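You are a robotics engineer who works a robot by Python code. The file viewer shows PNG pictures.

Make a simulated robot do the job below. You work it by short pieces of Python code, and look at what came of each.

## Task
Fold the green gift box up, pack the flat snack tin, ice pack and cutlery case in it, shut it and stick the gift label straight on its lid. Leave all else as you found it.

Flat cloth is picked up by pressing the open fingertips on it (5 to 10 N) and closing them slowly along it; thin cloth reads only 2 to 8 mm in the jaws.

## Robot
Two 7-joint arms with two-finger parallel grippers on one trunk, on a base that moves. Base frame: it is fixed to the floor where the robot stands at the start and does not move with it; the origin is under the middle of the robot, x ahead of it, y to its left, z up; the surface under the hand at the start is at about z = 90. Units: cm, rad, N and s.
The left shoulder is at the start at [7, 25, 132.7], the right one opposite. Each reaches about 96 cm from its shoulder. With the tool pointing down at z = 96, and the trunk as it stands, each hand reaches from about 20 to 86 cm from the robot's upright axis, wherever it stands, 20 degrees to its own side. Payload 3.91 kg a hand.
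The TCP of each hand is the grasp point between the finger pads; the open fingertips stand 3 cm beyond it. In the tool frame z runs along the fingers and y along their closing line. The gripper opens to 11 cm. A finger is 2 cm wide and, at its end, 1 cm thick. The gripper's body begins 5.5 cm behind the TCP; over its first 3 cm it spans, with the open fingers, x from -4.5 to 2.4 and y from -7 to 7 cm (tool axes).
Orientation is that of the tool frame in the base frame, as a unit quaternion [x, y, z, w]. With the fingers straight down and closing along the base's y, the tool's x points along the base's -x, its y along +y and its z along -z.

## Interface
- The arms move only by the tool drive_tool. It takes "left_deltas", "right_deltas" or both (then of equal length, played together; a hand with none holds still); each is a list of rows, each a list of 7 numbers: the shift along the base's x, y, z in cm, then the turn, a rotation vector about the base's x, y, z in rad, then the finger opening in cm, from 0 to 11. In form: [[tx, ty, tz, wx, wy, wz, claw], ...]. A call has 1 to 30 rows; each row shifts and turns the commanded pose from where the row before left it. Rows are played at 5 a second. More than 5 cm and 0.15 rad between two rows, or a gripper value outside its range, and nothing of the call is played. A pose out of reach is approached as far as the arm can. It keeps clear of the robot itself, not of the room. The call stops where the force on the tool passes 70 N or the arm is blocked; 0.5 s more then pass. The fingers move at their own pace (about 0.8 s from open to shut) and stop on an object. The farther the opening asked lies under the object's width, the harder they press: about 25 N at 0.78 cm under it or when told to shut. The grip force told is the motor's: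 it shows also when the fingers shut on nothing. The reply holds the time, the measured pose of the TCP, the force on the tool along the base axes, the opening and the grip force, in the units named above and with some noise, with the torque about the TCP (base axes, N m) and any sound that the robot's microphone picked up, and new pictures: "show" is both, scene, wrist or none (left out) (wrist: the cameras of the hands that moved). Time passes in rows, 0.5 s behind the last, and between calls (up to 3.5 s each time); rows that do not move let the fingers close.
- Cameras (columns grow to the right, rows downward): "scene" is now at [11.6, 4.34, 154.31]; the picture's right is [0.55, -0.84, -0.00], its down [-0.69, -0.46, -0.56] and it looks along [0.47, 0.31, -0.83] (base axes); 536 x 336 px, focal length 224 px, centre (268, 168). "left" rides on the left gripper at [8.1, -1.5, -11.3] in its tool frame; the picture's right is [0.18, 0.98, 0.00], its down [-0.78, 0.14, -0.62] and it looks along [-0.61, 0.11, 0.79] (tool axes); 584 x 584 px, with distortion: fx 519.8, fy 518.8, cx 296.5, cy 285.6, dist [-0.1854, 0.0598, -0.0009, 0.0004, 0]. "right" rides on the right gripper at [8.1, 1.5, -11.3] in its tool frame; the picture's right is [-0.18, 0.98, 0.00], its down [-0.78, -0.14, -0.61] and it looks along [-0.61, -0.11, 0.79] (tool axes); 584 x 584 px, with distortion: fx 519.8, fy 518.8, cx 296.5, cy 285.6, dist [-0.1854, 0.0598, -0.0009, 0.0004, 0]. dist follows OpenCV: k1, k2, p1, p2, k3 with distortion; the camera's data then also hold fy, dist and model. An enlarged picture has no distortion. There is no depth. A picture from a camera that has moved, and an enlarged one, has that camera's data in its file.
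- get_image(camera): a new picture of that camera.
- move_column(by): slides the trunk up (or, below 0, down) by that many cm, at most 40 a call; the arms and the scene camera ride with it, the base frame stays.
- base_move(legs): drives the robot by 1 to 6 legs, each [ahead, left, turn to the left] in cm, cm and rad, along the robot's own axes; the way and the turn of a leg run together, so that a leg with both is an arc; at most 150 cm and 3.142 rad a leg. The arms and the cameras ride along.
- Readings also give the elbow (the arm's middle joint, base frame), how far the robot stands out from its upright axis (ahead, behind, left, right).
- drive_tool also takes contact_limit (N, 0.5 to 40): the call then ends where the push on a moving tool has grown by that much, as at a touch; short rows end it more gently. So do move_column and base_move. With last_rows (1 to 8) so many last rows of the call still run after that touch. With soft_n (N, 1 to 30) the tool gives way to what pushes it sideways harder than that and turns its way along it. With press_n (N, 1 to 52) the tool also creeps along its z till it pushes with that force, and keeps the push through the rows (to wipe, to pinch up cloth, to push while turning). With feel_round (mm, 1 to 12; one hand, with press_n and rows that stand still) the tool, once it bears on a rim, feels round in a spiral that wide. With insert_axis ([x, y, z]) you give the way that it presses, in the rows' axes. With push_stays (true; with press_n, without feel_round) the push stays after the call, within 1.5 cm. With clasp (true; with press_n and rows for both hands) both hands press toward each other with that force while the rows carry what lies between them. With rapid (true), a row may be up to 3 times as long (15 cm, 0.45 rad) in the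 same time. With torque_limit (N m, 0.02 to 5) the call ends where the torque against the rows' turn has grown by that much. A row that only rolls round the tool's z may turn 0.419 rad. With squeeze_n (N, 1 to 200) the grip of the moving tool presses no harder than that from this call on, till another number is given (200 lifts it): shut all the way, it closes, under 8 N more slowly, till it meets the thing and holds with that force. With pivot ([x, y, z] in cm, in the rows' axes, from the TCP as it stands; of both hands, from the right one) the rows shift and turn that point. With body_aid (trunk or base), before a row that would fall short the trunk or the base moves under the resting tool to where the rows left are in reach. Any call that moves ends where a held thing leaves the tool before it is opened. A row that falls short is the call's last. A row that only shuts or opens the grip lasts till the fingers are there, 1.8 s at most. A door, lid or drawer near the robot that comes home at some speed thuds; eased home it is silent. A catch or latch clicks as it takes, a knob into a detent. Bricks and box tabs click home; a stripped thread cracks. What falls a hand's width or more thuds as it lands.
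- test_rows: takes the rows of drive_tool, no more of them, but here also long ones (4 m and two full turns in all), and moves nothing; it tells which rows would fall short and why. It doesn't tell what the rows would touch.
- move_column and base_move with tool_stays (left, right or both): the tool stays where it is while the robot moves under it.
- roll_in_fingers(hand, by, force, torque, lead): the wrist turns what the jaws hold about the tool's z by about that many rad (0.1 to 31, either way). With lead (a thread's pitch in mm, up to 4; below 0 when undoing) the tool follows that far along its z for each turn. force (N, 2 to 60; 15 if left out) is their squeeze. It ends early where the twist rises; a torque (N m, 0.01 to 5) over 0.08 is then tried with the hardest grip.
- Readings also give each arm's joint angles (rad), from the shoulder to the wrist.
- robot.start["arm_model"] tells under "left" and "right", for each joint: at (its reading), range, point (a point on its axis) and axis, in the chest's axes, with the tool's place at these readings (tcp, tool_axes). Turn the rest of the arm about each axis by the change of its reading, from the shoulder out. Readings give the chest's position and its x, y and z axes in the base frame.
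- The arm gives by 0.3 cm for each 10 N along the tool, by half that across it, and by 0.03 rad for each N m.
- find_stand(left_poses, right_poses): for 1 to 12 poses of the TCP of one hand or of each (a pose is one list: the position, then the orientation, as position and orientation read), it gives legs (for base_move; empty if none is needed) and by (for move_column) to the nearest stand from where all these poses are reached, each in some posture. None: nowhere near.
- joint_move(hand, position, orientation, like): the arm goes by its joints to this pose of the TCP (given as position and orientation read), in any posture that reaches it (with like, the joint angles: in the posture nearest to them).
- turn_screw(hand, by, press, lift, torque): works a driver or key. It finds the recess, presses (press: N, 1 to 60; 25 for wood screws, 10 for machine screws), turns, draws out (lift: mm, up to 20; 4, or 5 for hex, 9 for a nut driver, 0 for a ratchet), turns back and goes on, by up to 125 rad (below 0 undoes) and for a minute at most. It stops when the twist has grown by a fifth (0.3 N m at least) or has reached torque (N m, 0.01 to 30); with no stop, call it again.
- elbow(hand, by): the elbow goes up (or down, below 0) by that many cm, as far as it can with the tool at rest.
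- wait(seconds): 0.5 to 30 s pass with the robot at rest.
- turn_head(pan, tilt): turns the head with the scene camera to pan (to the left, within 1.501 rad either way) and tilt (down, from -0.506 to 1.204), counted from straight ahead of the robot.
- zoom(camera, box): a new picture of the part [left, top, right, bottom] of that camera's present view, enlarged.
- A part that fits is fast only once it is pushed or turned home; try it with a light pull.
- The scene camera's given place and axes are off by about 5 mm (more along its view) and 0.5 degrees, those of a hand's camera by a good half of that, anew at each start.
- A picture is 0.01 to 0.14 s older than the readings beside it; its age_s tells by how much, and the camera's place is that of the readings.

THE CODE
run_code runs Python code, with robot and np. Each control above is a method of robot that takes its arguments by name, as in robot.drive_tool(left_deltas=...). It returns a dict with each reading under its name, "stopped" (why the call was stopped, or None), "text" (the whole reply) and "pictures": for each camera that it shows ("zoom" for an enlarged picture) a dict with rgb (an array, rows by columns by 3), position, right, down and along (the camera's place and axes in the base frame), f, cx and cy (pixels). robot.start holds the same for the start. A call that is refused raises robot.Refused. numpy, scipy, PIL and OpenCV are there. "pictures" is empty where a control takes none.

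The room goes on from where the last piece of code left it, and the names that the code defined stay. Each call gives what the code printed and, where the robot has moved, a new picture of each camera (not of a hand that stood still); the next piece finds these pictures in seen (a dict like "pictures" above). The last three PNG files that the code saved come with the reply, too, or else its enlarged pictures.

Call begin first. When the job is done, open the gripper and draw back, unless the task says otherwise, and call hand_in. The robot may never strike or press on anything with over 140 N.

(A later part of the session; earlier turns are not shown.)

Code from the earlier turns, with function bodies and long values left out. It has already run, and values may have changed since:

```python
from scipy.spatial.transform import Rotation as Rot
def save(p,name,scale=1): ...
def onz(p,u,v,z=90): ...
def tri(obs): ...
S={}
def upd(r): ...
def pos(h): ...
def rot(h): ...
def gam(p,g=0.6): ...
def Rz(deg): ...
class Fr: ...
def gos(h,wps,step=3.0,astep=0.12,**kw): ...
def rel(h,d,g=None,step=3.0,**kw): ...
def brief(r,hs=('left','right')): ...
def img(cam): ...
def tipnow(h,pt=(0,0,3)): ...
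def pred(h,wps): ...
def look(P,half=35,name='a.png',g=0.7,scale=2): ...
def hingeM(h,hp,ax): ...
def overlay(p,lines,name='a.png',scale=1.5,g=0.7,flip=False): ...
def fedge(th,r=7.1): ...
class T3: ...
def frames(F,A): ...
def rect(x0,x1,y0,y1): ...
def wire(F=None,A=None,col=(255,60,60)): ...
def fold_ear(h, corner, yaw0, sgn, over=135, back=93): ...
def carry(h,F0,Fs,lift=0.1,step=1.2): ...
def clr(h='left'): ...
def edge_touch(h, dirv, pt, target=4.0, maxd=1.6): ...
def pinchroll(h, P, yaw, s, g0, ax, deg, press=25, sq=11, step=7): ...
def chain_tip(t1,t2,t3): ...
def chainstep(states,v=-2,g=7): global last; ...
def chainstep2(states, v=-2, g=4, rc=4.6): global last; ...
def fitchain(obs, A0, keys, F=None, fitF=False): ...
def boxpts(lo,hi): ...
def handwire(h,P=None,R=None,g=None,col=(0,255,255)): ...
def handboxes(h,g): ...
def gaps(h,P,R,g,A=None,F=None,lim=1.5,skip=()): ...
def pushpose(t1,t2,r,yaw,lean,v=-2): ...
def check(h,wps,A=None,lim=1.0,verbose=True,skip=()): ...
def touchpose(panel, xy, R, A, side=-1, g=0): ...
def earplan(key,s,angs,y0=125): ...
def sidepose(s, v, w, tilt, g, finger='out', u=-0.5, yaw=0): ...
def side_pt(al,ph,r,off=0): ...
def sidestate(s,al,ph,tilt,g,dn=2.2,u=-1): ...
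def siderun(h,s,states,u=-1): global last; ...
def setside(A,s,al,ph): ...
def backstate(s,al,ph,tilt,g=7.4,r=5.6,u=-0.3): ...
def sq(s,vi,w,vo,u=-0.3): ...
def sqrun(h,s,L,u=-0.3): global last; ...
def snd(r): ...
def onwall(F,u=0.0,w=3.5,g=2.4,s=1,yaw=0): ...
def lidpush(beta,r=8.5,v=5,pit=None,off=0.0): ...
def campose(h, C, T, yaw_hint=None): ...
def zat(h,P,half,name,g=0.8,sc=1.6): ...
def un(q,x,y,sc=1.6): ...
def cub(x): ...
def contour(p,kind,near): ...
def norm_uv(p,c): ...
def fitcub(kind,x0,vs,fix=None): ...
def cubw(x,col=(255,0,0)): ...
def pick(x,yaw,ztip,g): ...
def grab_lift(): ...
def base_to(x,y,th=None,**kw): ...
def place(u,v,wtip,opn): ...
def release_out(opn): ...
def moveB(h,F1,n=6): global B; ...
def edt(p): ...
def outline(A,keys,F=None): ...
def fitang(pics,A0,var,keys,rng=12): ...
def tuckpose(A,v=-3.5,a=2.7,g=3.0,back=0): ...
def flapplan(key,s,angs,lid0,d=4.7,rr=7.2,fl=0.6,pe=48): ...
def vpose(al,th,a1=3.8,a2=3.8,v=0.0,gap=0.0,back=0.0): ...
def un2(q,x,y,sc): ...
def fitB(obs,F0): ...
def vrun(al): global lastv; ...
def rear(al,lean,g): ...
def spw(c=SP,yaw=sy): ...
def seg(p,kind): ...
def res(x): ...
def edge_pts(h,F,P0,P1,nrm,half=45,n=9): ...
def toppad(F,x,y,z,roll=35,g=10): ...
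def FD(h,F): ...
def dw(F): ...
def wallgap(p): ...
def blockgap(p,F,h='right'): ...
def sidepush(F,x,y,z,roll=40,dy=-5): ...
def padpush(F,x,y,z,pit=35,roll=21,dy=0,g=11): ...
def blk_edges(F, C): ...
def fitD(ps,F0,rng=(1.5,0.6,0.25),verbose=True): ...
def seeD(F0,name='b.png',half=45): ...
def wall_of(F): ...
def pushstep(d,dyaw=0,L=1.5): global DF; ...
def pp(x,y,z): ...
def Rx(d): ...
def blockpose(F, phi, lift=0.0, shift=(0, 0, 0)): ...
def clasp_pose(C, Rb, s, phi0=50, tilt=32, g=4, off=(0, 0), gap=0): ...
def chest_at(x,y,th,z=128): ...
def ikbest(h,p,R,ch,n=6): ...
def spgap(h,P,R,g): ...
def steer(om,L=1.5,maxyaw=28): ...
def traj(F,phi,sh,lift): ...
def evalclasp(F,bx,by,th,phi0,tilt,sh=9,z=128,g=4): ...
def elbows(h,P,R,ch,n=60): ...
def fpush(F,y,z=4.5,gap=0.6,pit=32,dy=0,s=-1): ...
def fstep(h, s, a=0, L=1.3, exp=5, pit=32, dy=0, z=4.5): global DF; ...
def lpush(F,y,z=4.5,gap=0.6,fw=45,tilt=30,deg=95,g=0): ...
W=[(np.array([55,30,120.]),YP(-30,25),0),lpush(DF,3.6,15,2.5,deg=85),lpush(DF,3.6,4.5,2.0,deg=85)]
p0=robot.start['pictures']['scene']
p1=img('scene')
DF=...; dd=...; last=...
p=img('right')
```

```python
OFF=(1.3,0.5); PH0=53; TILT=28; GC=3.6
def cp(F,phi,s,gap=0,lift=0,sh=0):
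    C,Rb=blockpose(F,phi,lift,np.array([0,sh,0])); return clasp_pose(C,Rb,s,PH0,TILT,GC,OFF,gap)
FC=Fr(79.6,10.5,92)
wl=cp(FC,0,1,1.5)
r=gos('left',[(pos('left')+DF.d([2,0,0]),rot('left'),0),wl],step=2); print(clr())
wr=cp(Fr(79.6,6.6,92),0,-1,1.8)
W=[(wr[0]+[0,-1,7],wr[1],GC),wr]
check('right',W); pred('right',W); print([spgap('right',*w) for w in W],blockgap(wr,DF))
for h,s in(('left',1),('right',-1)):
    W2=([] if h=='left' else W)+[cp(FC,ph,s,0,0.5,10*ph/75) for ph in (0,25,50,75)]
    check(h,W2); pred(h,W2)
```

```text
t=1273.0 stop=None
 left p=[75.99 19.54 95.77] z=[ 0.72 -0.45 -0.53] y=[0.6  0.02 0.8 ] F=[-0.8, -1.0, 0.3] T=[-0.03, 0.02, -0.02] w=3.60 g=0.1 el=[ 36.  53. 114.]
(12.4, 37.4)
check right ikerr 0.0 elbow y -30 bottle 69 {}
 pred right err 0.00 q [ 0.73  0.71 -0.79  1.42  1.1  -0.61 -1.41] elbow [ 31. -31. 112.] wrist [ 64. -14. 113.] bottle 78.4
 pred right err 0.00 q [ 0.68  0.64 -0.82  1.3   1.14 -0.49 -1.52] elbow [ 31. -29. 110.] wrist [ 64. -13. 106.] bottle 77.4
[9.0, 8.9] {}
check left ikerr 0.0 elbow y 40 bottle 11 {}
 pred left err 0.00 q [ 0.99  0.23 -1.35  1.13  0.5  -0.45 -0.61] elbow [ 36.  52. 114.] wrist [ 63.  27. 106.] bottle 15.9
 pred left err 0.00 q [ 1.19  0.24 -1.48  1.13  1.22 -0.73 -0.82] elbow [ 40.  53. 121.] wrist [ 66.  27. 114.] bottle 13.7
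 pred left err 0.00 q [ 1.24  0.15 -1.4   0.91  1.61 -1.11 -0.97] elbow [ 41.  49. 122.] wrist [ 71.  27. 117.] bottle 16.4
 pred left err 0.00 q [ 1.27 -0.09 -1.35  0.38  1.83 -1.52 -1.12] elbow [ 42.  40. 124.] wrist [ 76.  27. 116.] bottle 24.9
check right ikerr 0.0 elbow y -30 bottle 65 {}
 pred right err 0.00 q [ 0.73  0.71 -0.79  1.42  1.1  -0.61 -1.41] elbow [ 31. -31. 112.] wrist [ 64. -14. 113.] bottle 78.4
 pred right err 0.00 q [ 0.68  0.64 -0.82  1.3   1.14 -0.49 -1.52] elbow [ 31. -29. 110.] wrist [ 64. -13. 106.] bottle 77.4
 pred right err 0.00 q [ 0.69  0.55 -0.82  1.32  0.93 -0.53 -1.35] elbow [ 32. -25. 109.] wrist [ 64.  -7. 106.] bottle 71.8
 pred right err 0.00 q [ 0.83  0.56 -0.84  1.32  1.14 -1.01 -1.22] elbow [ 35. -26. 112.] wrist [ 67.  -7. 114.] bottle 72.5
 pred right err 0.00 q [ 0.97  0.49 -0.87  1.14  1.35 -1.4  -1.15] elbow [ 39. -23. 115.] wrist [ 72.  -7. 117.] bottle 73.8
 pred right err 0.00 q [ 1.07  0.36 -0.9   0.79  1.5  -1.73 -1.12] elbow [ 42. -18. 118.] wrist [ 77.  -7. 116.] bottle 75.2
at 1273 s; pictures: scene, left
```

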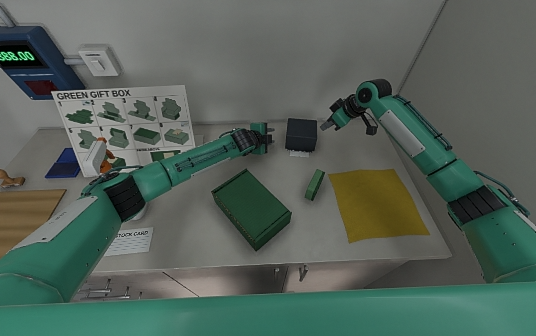

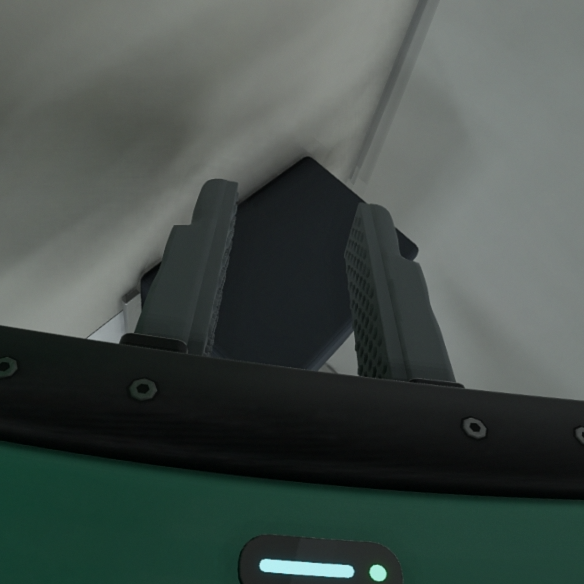

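```python
wr=cp(Fr(79.6,6.6,92),0,-1,1.2)
W=[(wr[0]+[1,1,5],wr[1],GC),cp(Fr(80.6,6.6,92),0,-1,1.2)]
print([blockgap(w,DF) for w in W]); check('right',W)
r=gos('right',W[:1],step=2)
if not r['bad']: r=gos('right',W[1:],step=1.5,contact_limit=6)
DF=fitD([img('right'),img('left')],DF)
print(DF.l(tipnow('right',(-1,0,3))))
p=img('right'); overlay(p,dw(DF),'c.png',1.5,flip=True)
p=look(DF.w([0,0,3]),50,None); overlay(p,dw(DF),'b.png',2)
```

```text
[{'tip1': 0.4}, {'tip-1': 1.0}]
check right ikerr 0.0 elbow y -28 bottle 69 {}
t=1275.8 stop=None
 right p=[ 77.83  -1.76 100.74] z=[ 0.69  0.5  -0.53] y=[-0.6  -0.02 -0.8 ] F=[-0.1, 0.2, 0.7] T=[0.03, 0.0, 0.01] w=3.59 g=0.1 el=[ 32. -28. 111.]
t=1278.4 stop=None
 right p=[77.95 -2.66 95.66] z=[ 0.69  0.49 -0.53] y=[-0.6  -0.03 -0.8 ] F=[0.4, -0.4, 0.0] T=[-0.01, 0.04, 0.0] w=3.59 g=0.1 el=[ 31. -28. 111.]
fitD [79.39  6.57 86.24] n 36 med 0.015
[-6.86 -0.68  4.34]
at 1278 s; pictures: scene, right, c.png, b.png
```

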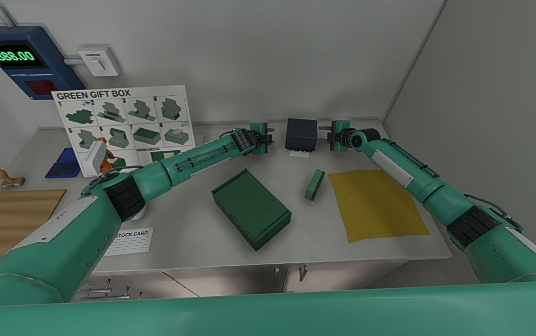

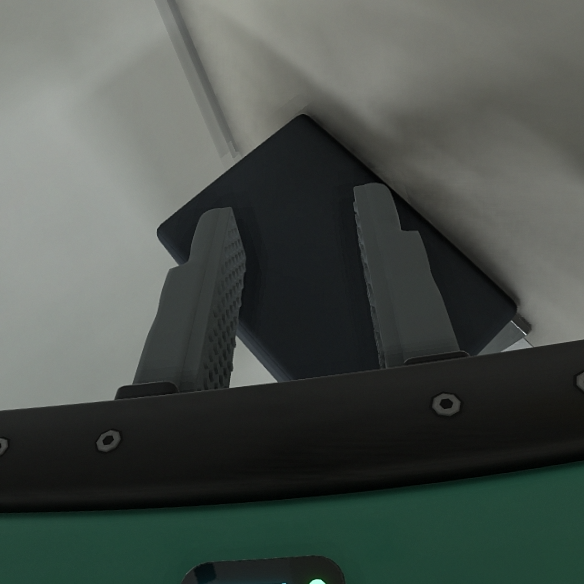

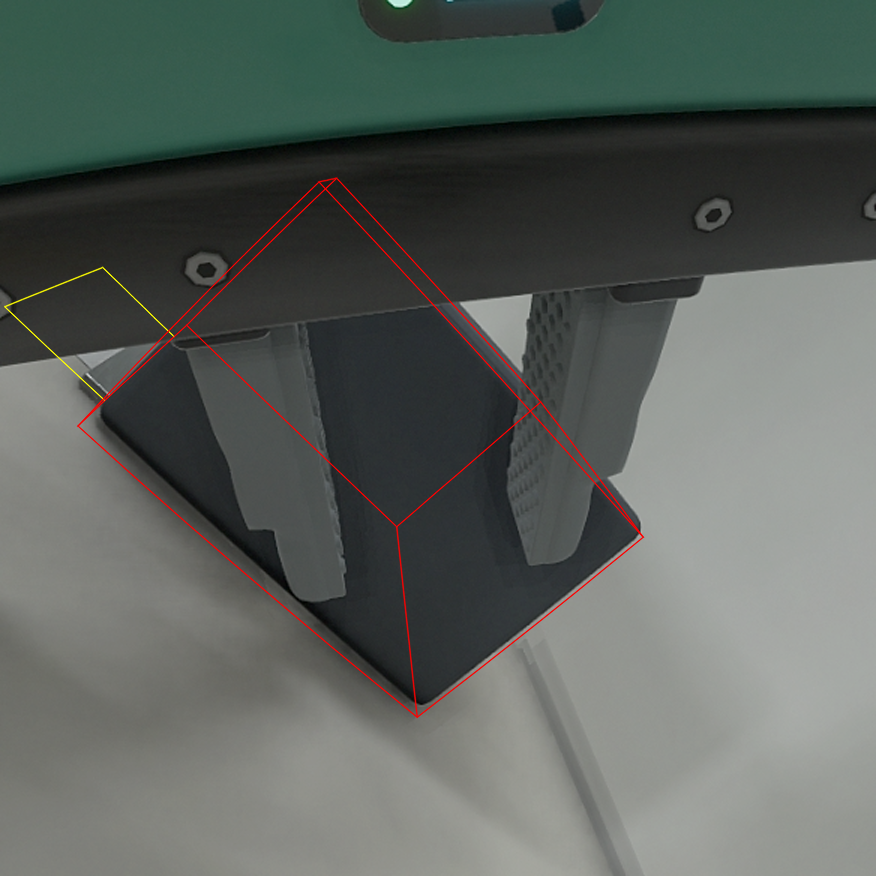

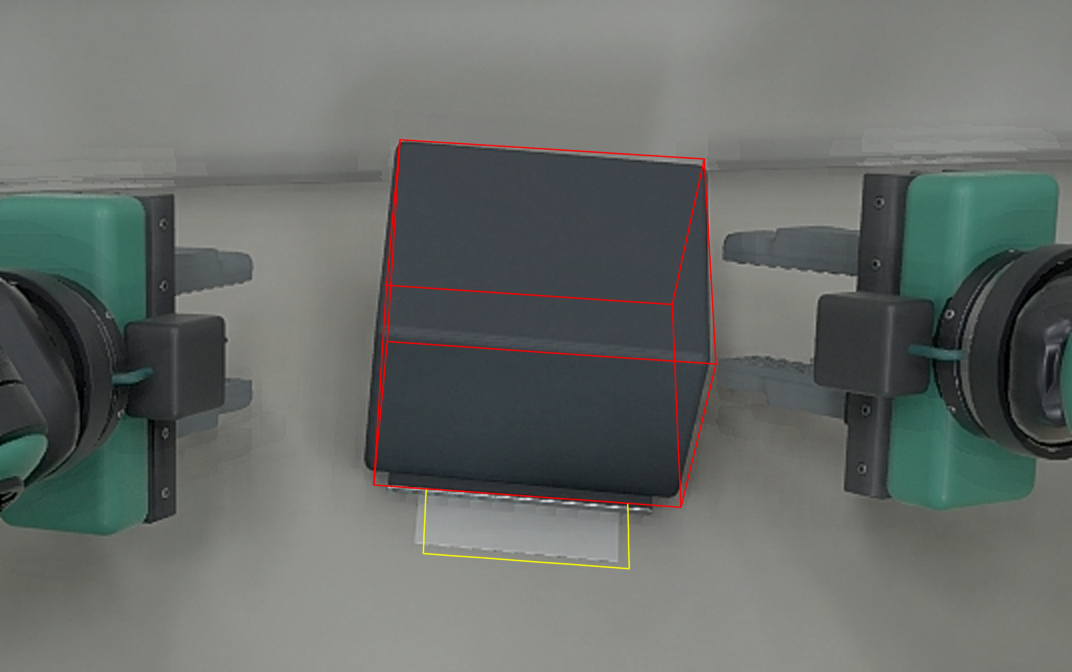

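```python
v=Rz(92).apply([1,0,0])
r=rel('right',v*4.6,step=0.5,contact_limit=12)
F=Fr(*(DF.o+v*3.4)[:2],91)
p=look(F.w([0,0,3]),50,None); Fs=fitD([p],F); overlay(p,dw(Fs),'b.png',2)
Fa=fitD([img('right')],Fs); Fb=fitD([img('left')],Fs); DF=fitD([img('right'),img('left'),p],Fs)
print(DF.l(tipnow('right',(-1,0,3))),DF.l(tipnow('left',(-1,0,3))))
p=img('right'); overlay(p,dw(DF),'c.png',1.2,flip=True)
p=img('left'); overlay(p,dw(DF),'a.png',1.2,flip=True)
```

```text
t=1281.0 stop=None
 right p=[77.77  1.31 95.58] z=[ 0.69  0.48 -0.53] y=[-0.6  -0.02 -0.8 ] F=[-0.6, -7.2, 0.3] T=[0.03, 0.02, -0.24] w=3.59 g=0.1 el=[ 32. -26. 109.]
fitD [79.51 10.   90.06] n 44 med 0.033
fitD [ 82.13   9.4  140.36] n 30 med 0.019
fitD [80.35  8.99 87.01] n 29 med 0.023
fitD [79.62  9.9  91.01] n 79 med 0.059
[-6.26  0.27  4.26] [7.36 1.63 4.38]
at 1281 s; pictures: scene, right, b.png, c.png, a.png
```

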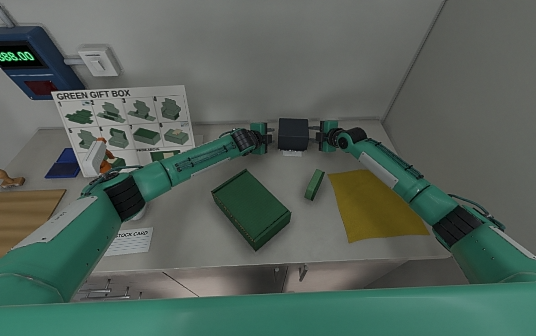

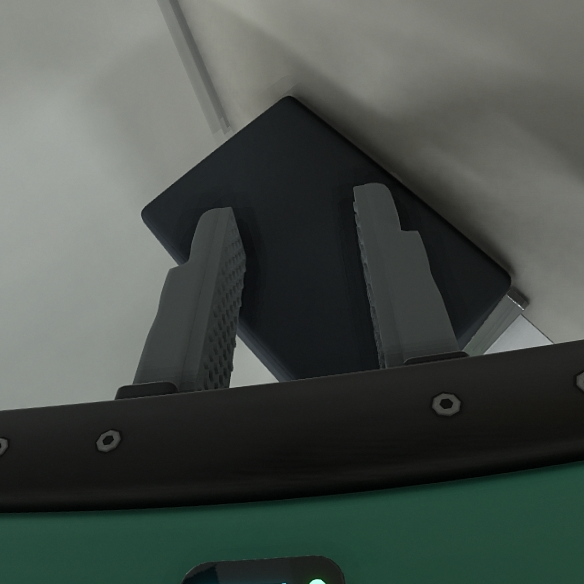

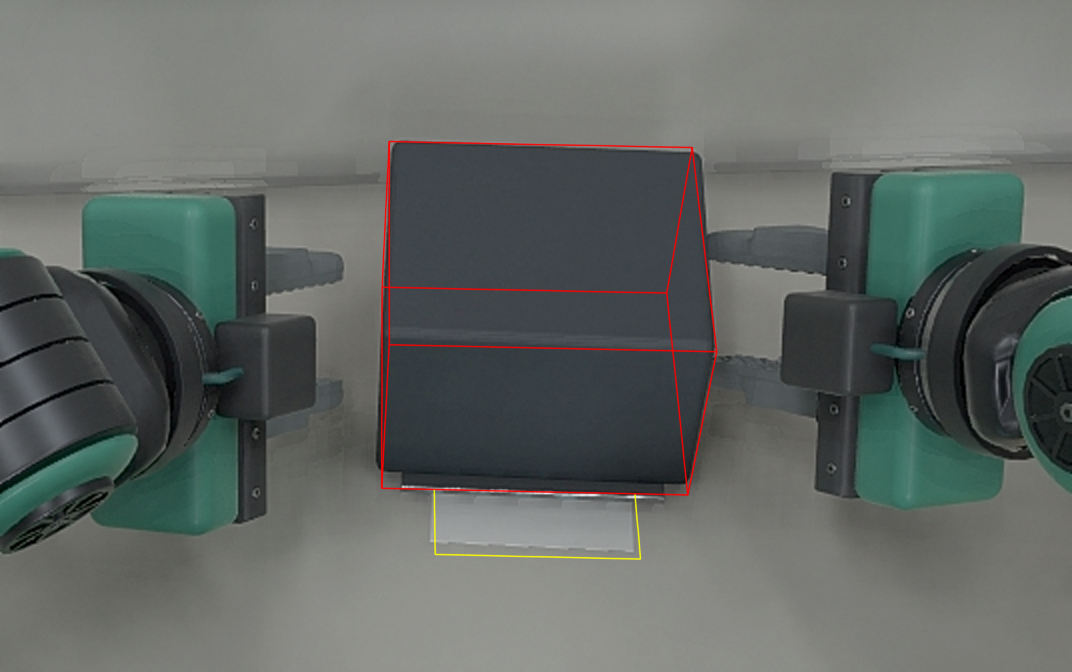

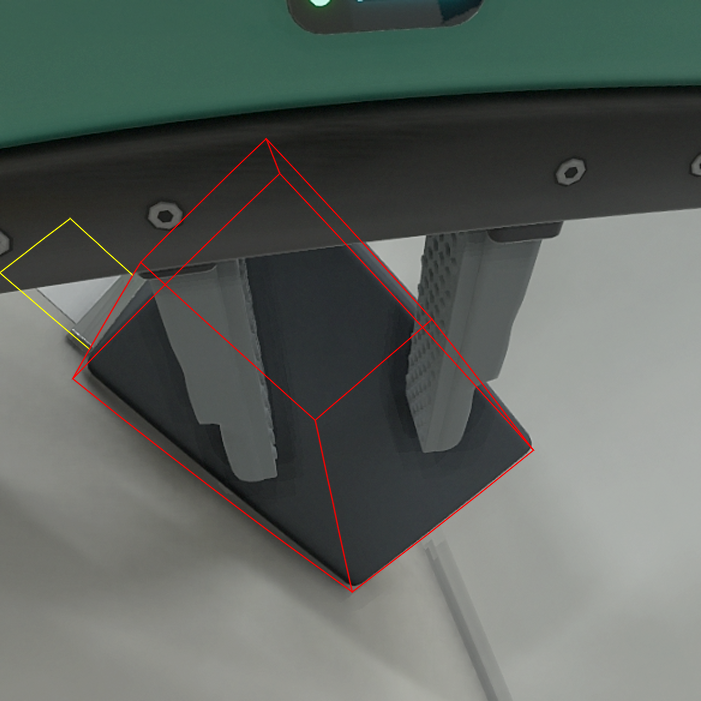

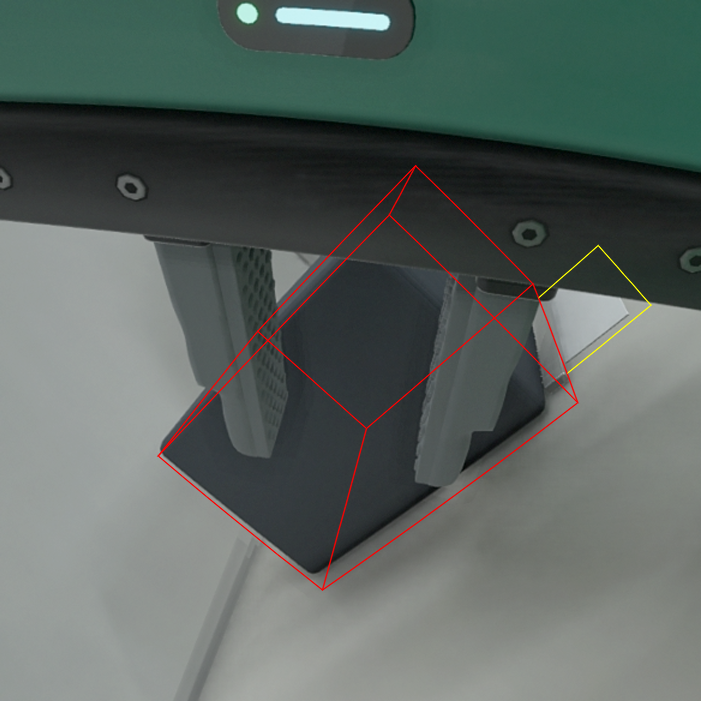

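```python
pr=img('right'); pl=img('left'); ps=look(DF.w([0,0,3]),30,None)
save(np.ascontiguousarray(np.rot90(gam(pr,0.6),2)),'a.png',1.8); save(np.ascontiguousarray(np.rot90(gam(pl,0.6),2)),'b.png',1.8); save(gam(ps,0.6),'c.png',2)
```

```text
at 1281 s; pictures: a.png, b.png, c.png
```

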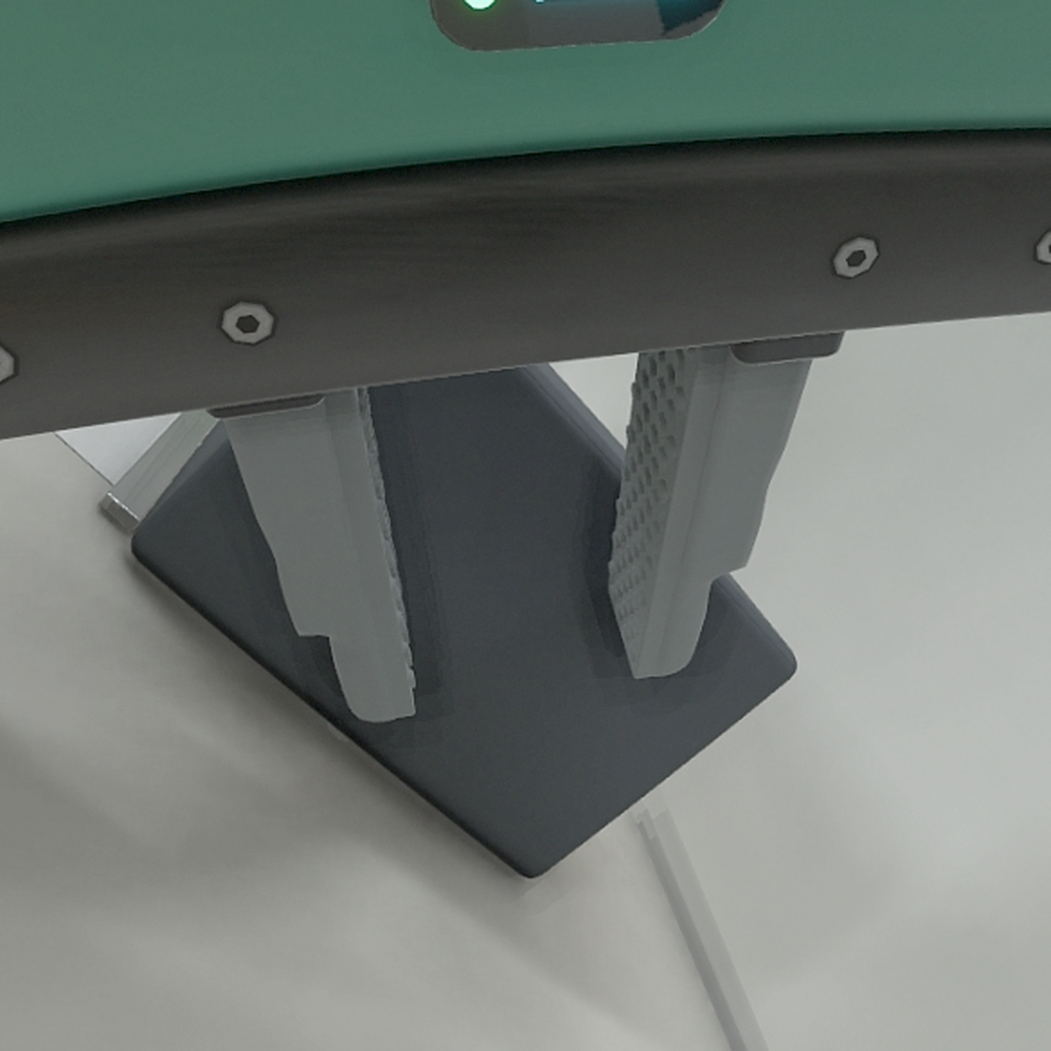

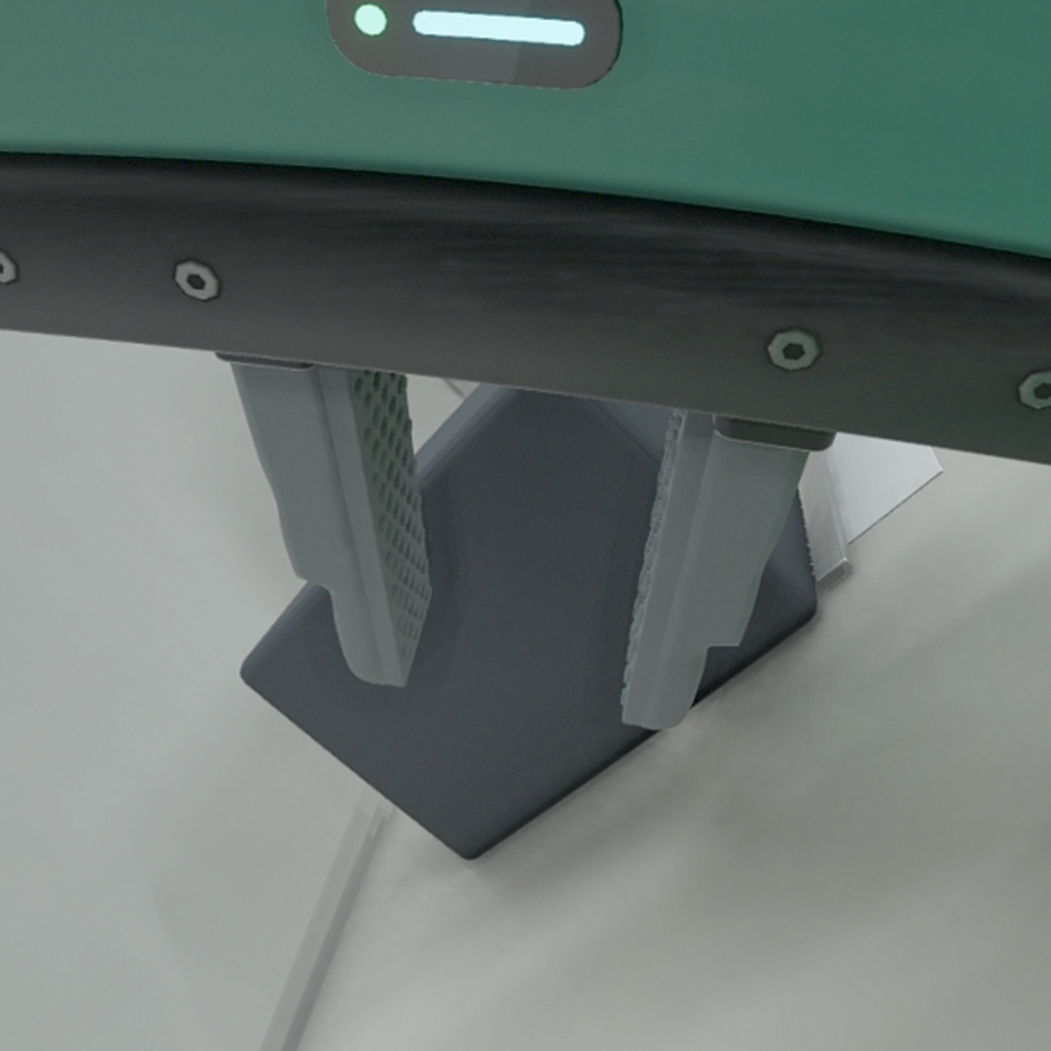

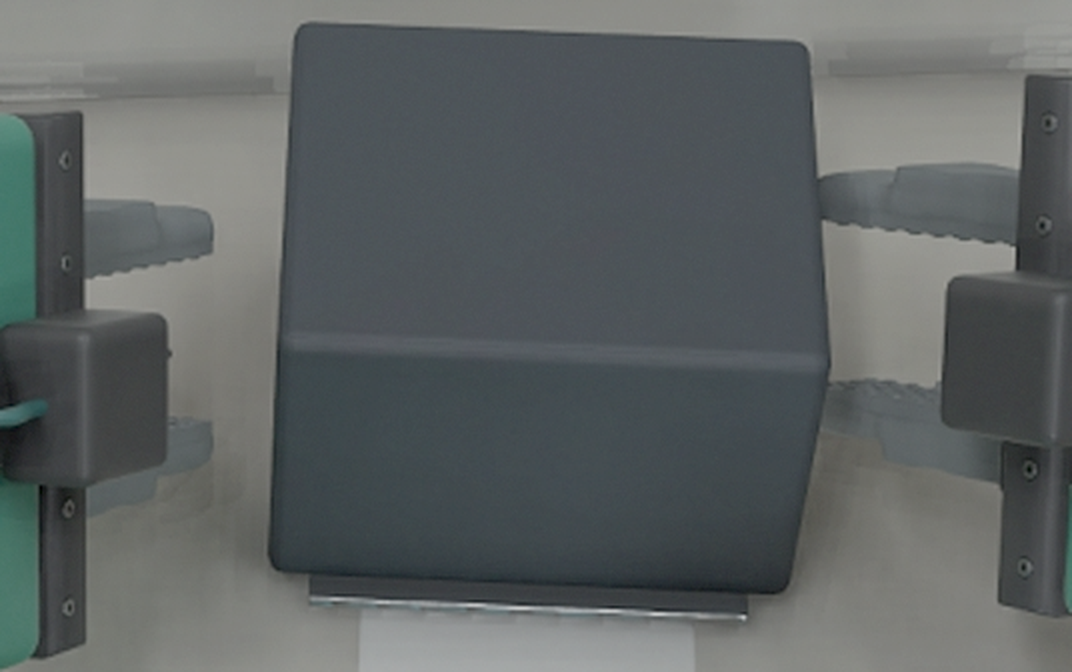

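```python
DF=Fr(79.75,9.9,91.5); OFF=(1.1,0.5)
r=gos('right',[(pos('right')-v*0.6,rot('right'),GC),cp(DF,0,-1,0.7)],step=1,quiet=True)
r=gos('left',[cp(DF,0,1,0.4)],step=0.6,quiet=True,contact_limit=3)
print(DF.l(tipnow('right',(-1,0,3))),DF.l(tipnow('left',(-1,0,3))))
def both(rows,**kw):
    rows=[list(map(float,x)) for x in rows]
    r=upd(robot.drive_tool(left_deltas=rows,right_deltas=rows,**kw)); brief(r,('left','right')); 
    r['bad']=bool(r['stopped'] or 'out of reach' in r['text'] or 'leant' in r['text'] or 'short' in r['text'])
    return r
def mid(): return (tipnow('right',(-1,0,3))+tipnow('left',(-1,0,3)))/2
r=both([[0,0,0,0,0,0,GC]]*6,clasp=True,press_n=12,pivot=[float(x) for x in mid()-pos('right')])
print(r['text'])
print(DF.l(tipnow('right',(-1,0,3))),DF.l(tipnow('left',(-1,0,3))))
```

```text
[-6.29  1.2   4.32] [6.13 0.97 4.38]
t=1284.4 stop=None
 left p=[76.83 18.13 95.6 ] z=[ 0.72 -0.44 -0.53] y=[0.6  0.01 0.8 ] F=[0.5, 9.9, -0.3] T=[0.26, -0.02, 0.07] w=3.60 g=0.1 el=[ 36.  52. 114.]
 right p=[77.03  1.43 95.7 ] z=[ 0.7   0.48 -0.53] y=[-0.6  -0.01 -0.8 ] F=[-0.5, -13.9, -0.2] T=[0.02, 0.02, -0.4] w=3.57 g=0.1 el=[ 31. -26. 109.]
time: 1284.4
left_position: [76.83, 18.13, 95.6]
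left_orientation: [0.684, 0.547, 0.165, 0.455]
left_wrist_force: [0.5, 9.9, -0.3]
left_mean force: [0.11, 7.04, 0.07]
left_wrist_torque: [0.26, -0.02, 0.07]
left_grip_width: 3.6
left_grasp_force: 0.1
left_joint angles: [0.991, 0.213, -1.354, 1.105, 0.492, -0.449, -0.611]
left_elbow: [36.47, 51.58, 113.68]
right_position: [77.03, 1.43, 95.7]
right_orientation: [0.694, -0.532, 0.15, -0.461]
right_wrist_force: [-0.5, -13.9, -0.2]
right_mean force: [-0.26, -11.98, 0.05]
right_wrist_torque: [0.02, 0.02, -0.4]
right_grip_width: 3.57
right_grasp_force: 0.1
right_joint angles: [0.679, 0.569, -0.822, 1.325, 0.918, -0.513, -1.323]
right_elbow: [31.22, -25.78, 109.02]
left joints allow a turn about the tool's z of: [4.363, -2.793]
right joints allow a turn about the tool's z of: [4.189, -4.712]
trunk travel left (down, up): [-78.5, 15.5]
robot x, y, heading: [-1.47, 17.37, 0.066]
stands out: [82.4, 29.0, 39.5, 54.2]
chest position: [-0.89, 17.25, 134.9]
chest axes: [[0.9976, 0.0685, -0.0043], [-0.0685, 0.9977, 0.0016], [0.0044, -0.0013, 1.0]]
head pan, tilt: [-0.049, 0.901]
stops so far: 1
[-6.12  1.17  4.39] [6.04 0.94 4.28]
at 1284 s; pictures: scene, right, left
```

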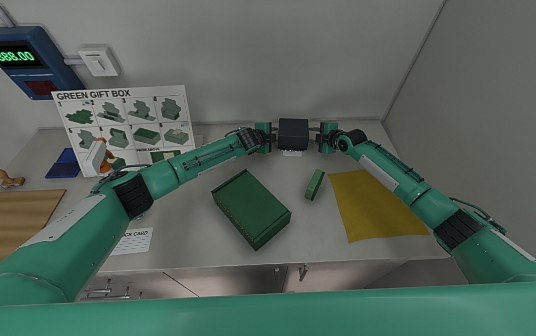

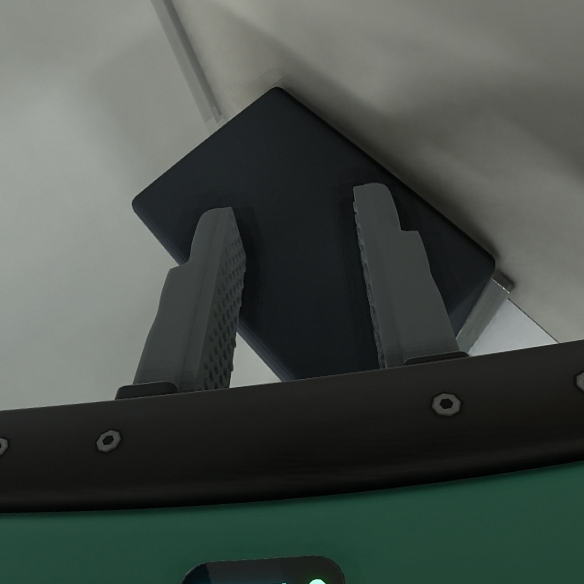

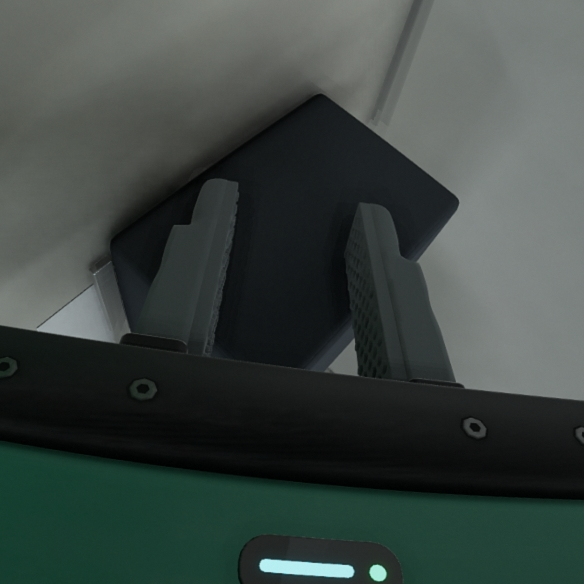

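```python
Z6=[0,0,0,0,0,0,GC]
def piv(): return [float(x) for x in mid()-pos('right')]
r=both([Z6]*6,clasp=True,press_n=35,pivot=piv())
if not r['bad']:
    r=both([[0,0,0.2,0,0,0,GC]]*6+[Z6]*4,clasp=True,press_n=35,pivot=piv())
print(S['left_mean force'],S['right_mean force'],DF.l(mid()))
p=look(DF.w([0,2,3]),35,'a.png')
```

```text
t=1285.9 stop=None
 left p=[77.05 17.99 95.38] z=[ 0.73 -0.41 -0.55] y=[0.6  0.01 0.8 ] F=[-1.7, 33.1, -0.2] T=[0.72, 0.04, 0.4] w=3.60 g=0.7 el=[ 37.  51. 114.]
 right p=[77.13  1.61 95.71] z=[ 0.71  0.45 -0.54] y=[-0.6  -0.01 -0.8 ] F=[-0.4, -39.1, -0.5] T=[-0.24, -0.03, -0.85] w=3.57 g=0.1 el=[ 31. -26. 109.]
t=1288.1 stop=None
 left p=[77.01 18.07 96.57] z=[ 0.73 -0.41 -0.55] y=[0.6  0.01 0.8 ] F=[-0.1, 33.7, -1.7] T=[0.73, 0.01, 0.42] w=3.60 g=0.3 el=[ 37.  51. 114.]
 right p=[77.25  1.63 96.79] z=[ 0.71  0.45 -0.54] y=[-0.6  -0.01 -0.8 ] F=[-0.4, -37.9, -0.3] T=[-0.31, 0.0, -0.83] w=3.59 g=0.0 el=[ 31. -25. 109.]
[-0.29, 32.87, -0.92] [0.71, -37.19, -0.59] [0.03 0.81 5.31]
at 1288 s; pictures: scene, right, left, a.png
```

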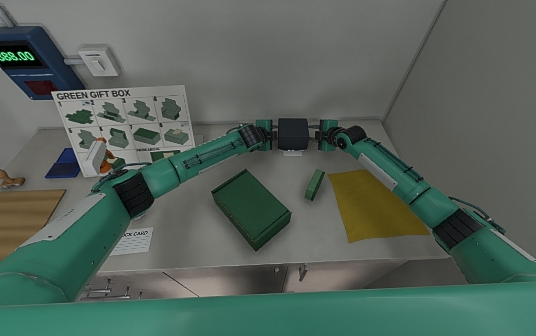

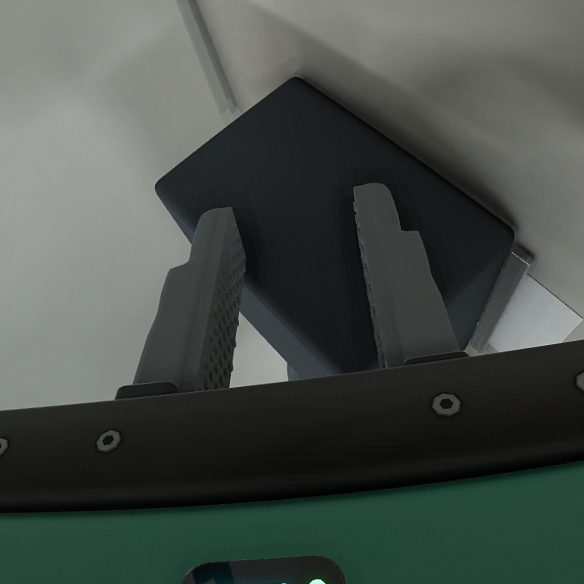

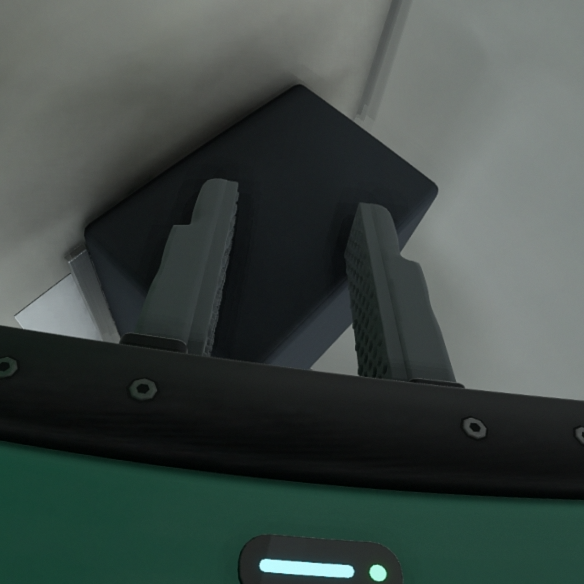

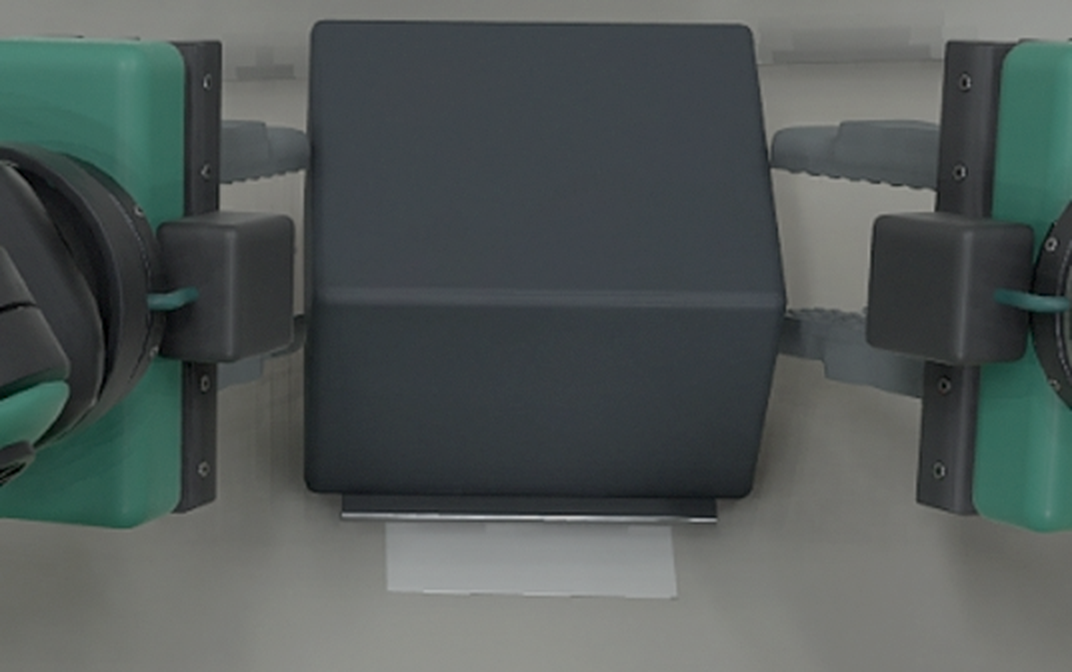

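```python
ps2=look(Fr(79.62,9.9,91).w([0,0,3]),30,None)
Fq=Fr(79.62,9.9,91)
a=overlay(ps,dw(Fq),None,1.5,0.6); b=overlay(ps2,dw(Fq),None,1.5,0.6); save(np.vstack([a,b]),'a.png')
r=upd(robot.wait(seconds=1)); print(S['left_mean force'],S['right_mean force'],S['left_wrist_torque'],S['right_wrist_torque'])
zat('left',DF.w([5.8,6,0]),110,'b.png',0.6); zat('right',DF.w([-5.8,6,0]),110,'c.png',0.6)
```

```text
[-0.57, 33.69, -1.15] [-0.63, -37.33, -0.36] [0.7, 0.04, 0.47] [-0.32, 0.01, -0.85]
at 1289 s; pictures: scene, a.png, b.png, c.png
```

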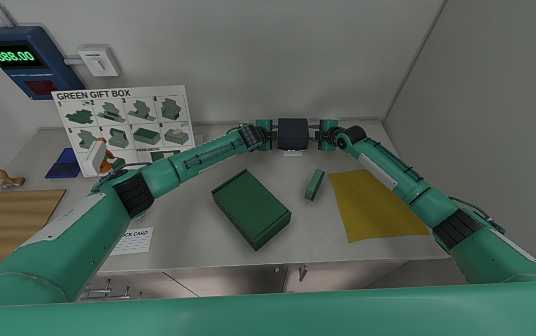

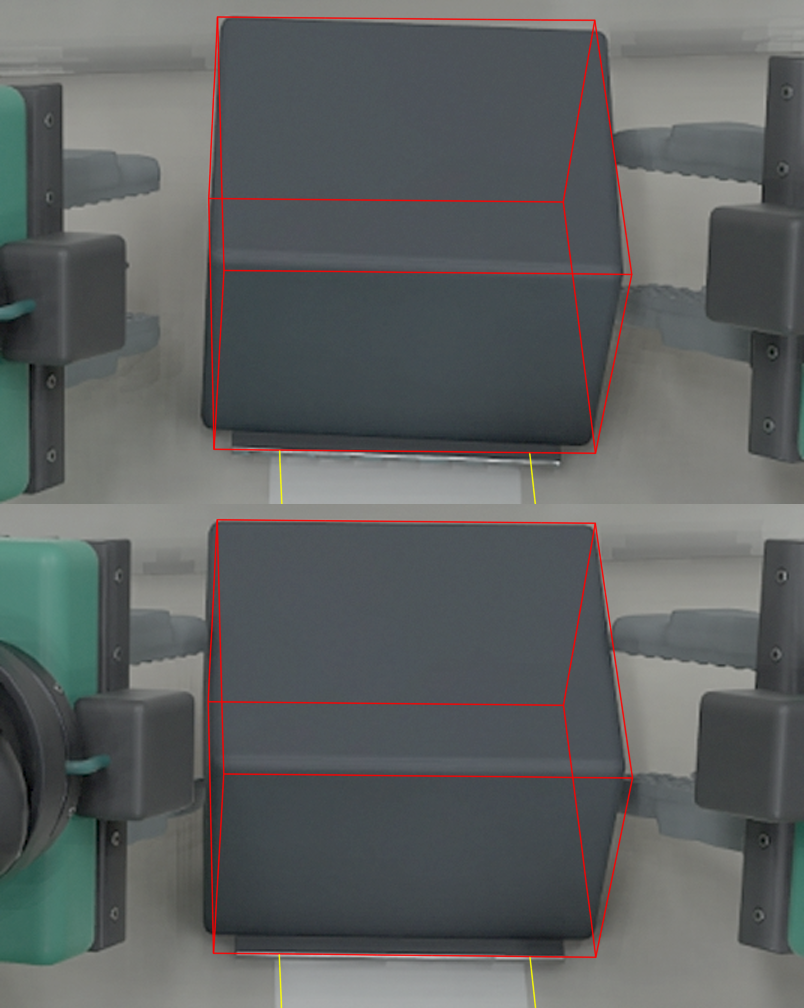

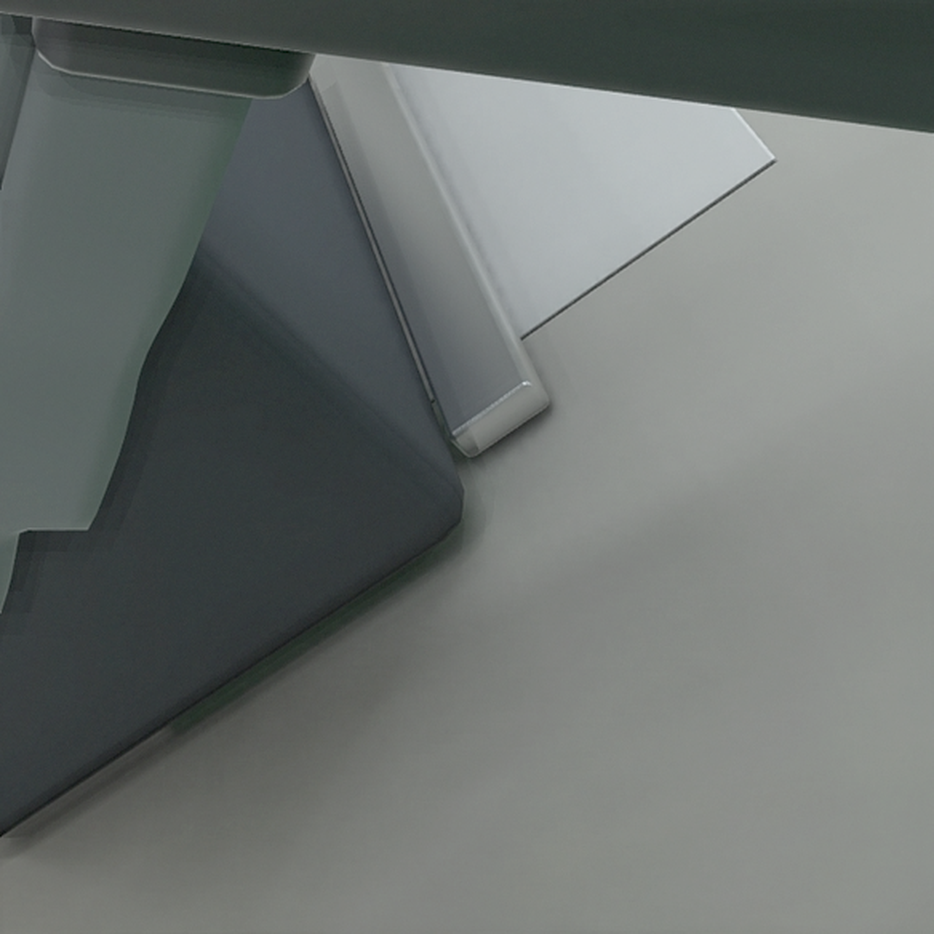

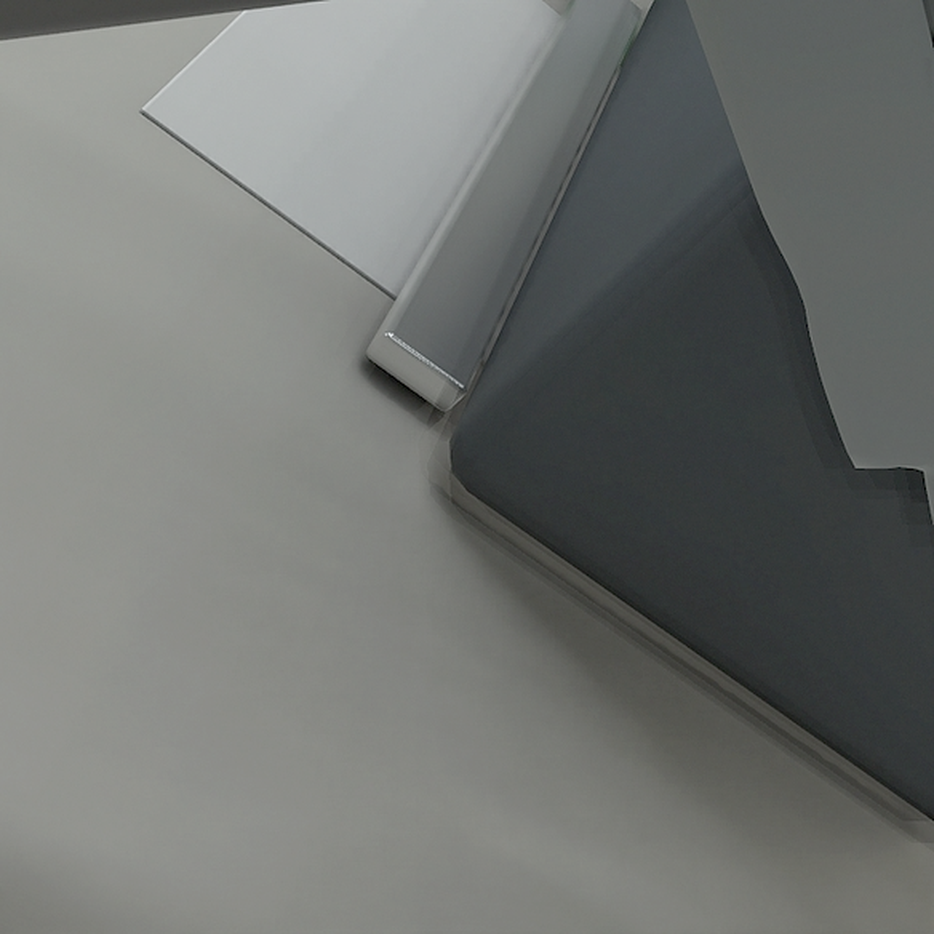

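```python
r=both([[0,0,-0.4,0,0,0,GC]]*3,contact_limit=4); print(DF.l(mid()), r['text'][:120])
r=both([[0,0,-0.3,0,0,0,GC]]*1); print(DF.l(mid()))
r=upd(robot.wait(seconds=1)); print(S['left_mean force'],S['right_mean force'])
```

```text
t=1290.2 stop=None
 left p=[77.06 18.01 95.42] z=[ 0.73 -0.41 -0.55] y=[0.6  0.01 0.8 ] F=[-0.6, 32.6, 0.6] T=[0.67, -0.02, 0.43] w=3.58 g=0.1 el=[ 36.  51. 113.]
 right p=[77.38  1.58 95.73] z=[ 0.71  0.46 -0.54] y=[-0.6  -0.01 -0.8 ] F=[0.9, -38.9, 1.4] T=[-0.29, -0.04, -0.82] w=3.61 g=0.4 el=[ 31. -25. 109.]
[-0.03  0.71  4.21] time: 1290.2
left_position: [77.06, 18.01, 95.42]
left_orientation: [0.681, 0.555, 0.176, 0.443]
left_wrist_force: [-0.6
t=1290.8 stop=None
 left p=[77.12 18.06 95.04] z=[ 0.73 -0.41 -0.55] y=[0.6  0.01 0.8 ] F=[-0.3, 32.0, 0.8] T=[0.64, 0.01, 0.48] w=3.58 g=0.0 el=[ 37.  51. 113.]
 right p=[77.47  1.6  95.62] z=[ 0.71  0.46 -0.54] y=[-0.6  -0.01 -0.8 ] F=[-0.2, -38.2, 1.3] T=[-0.35, -0.02, -0.83] w=3.61 g=0.0 el=[ 31. -25. 109.]
[0.01 0.64 3.97]
[-0.11, 32.06, 0.36] [-0.13, -37.78, 0.9]
at 1292 s; pictures: scene, right, left
```

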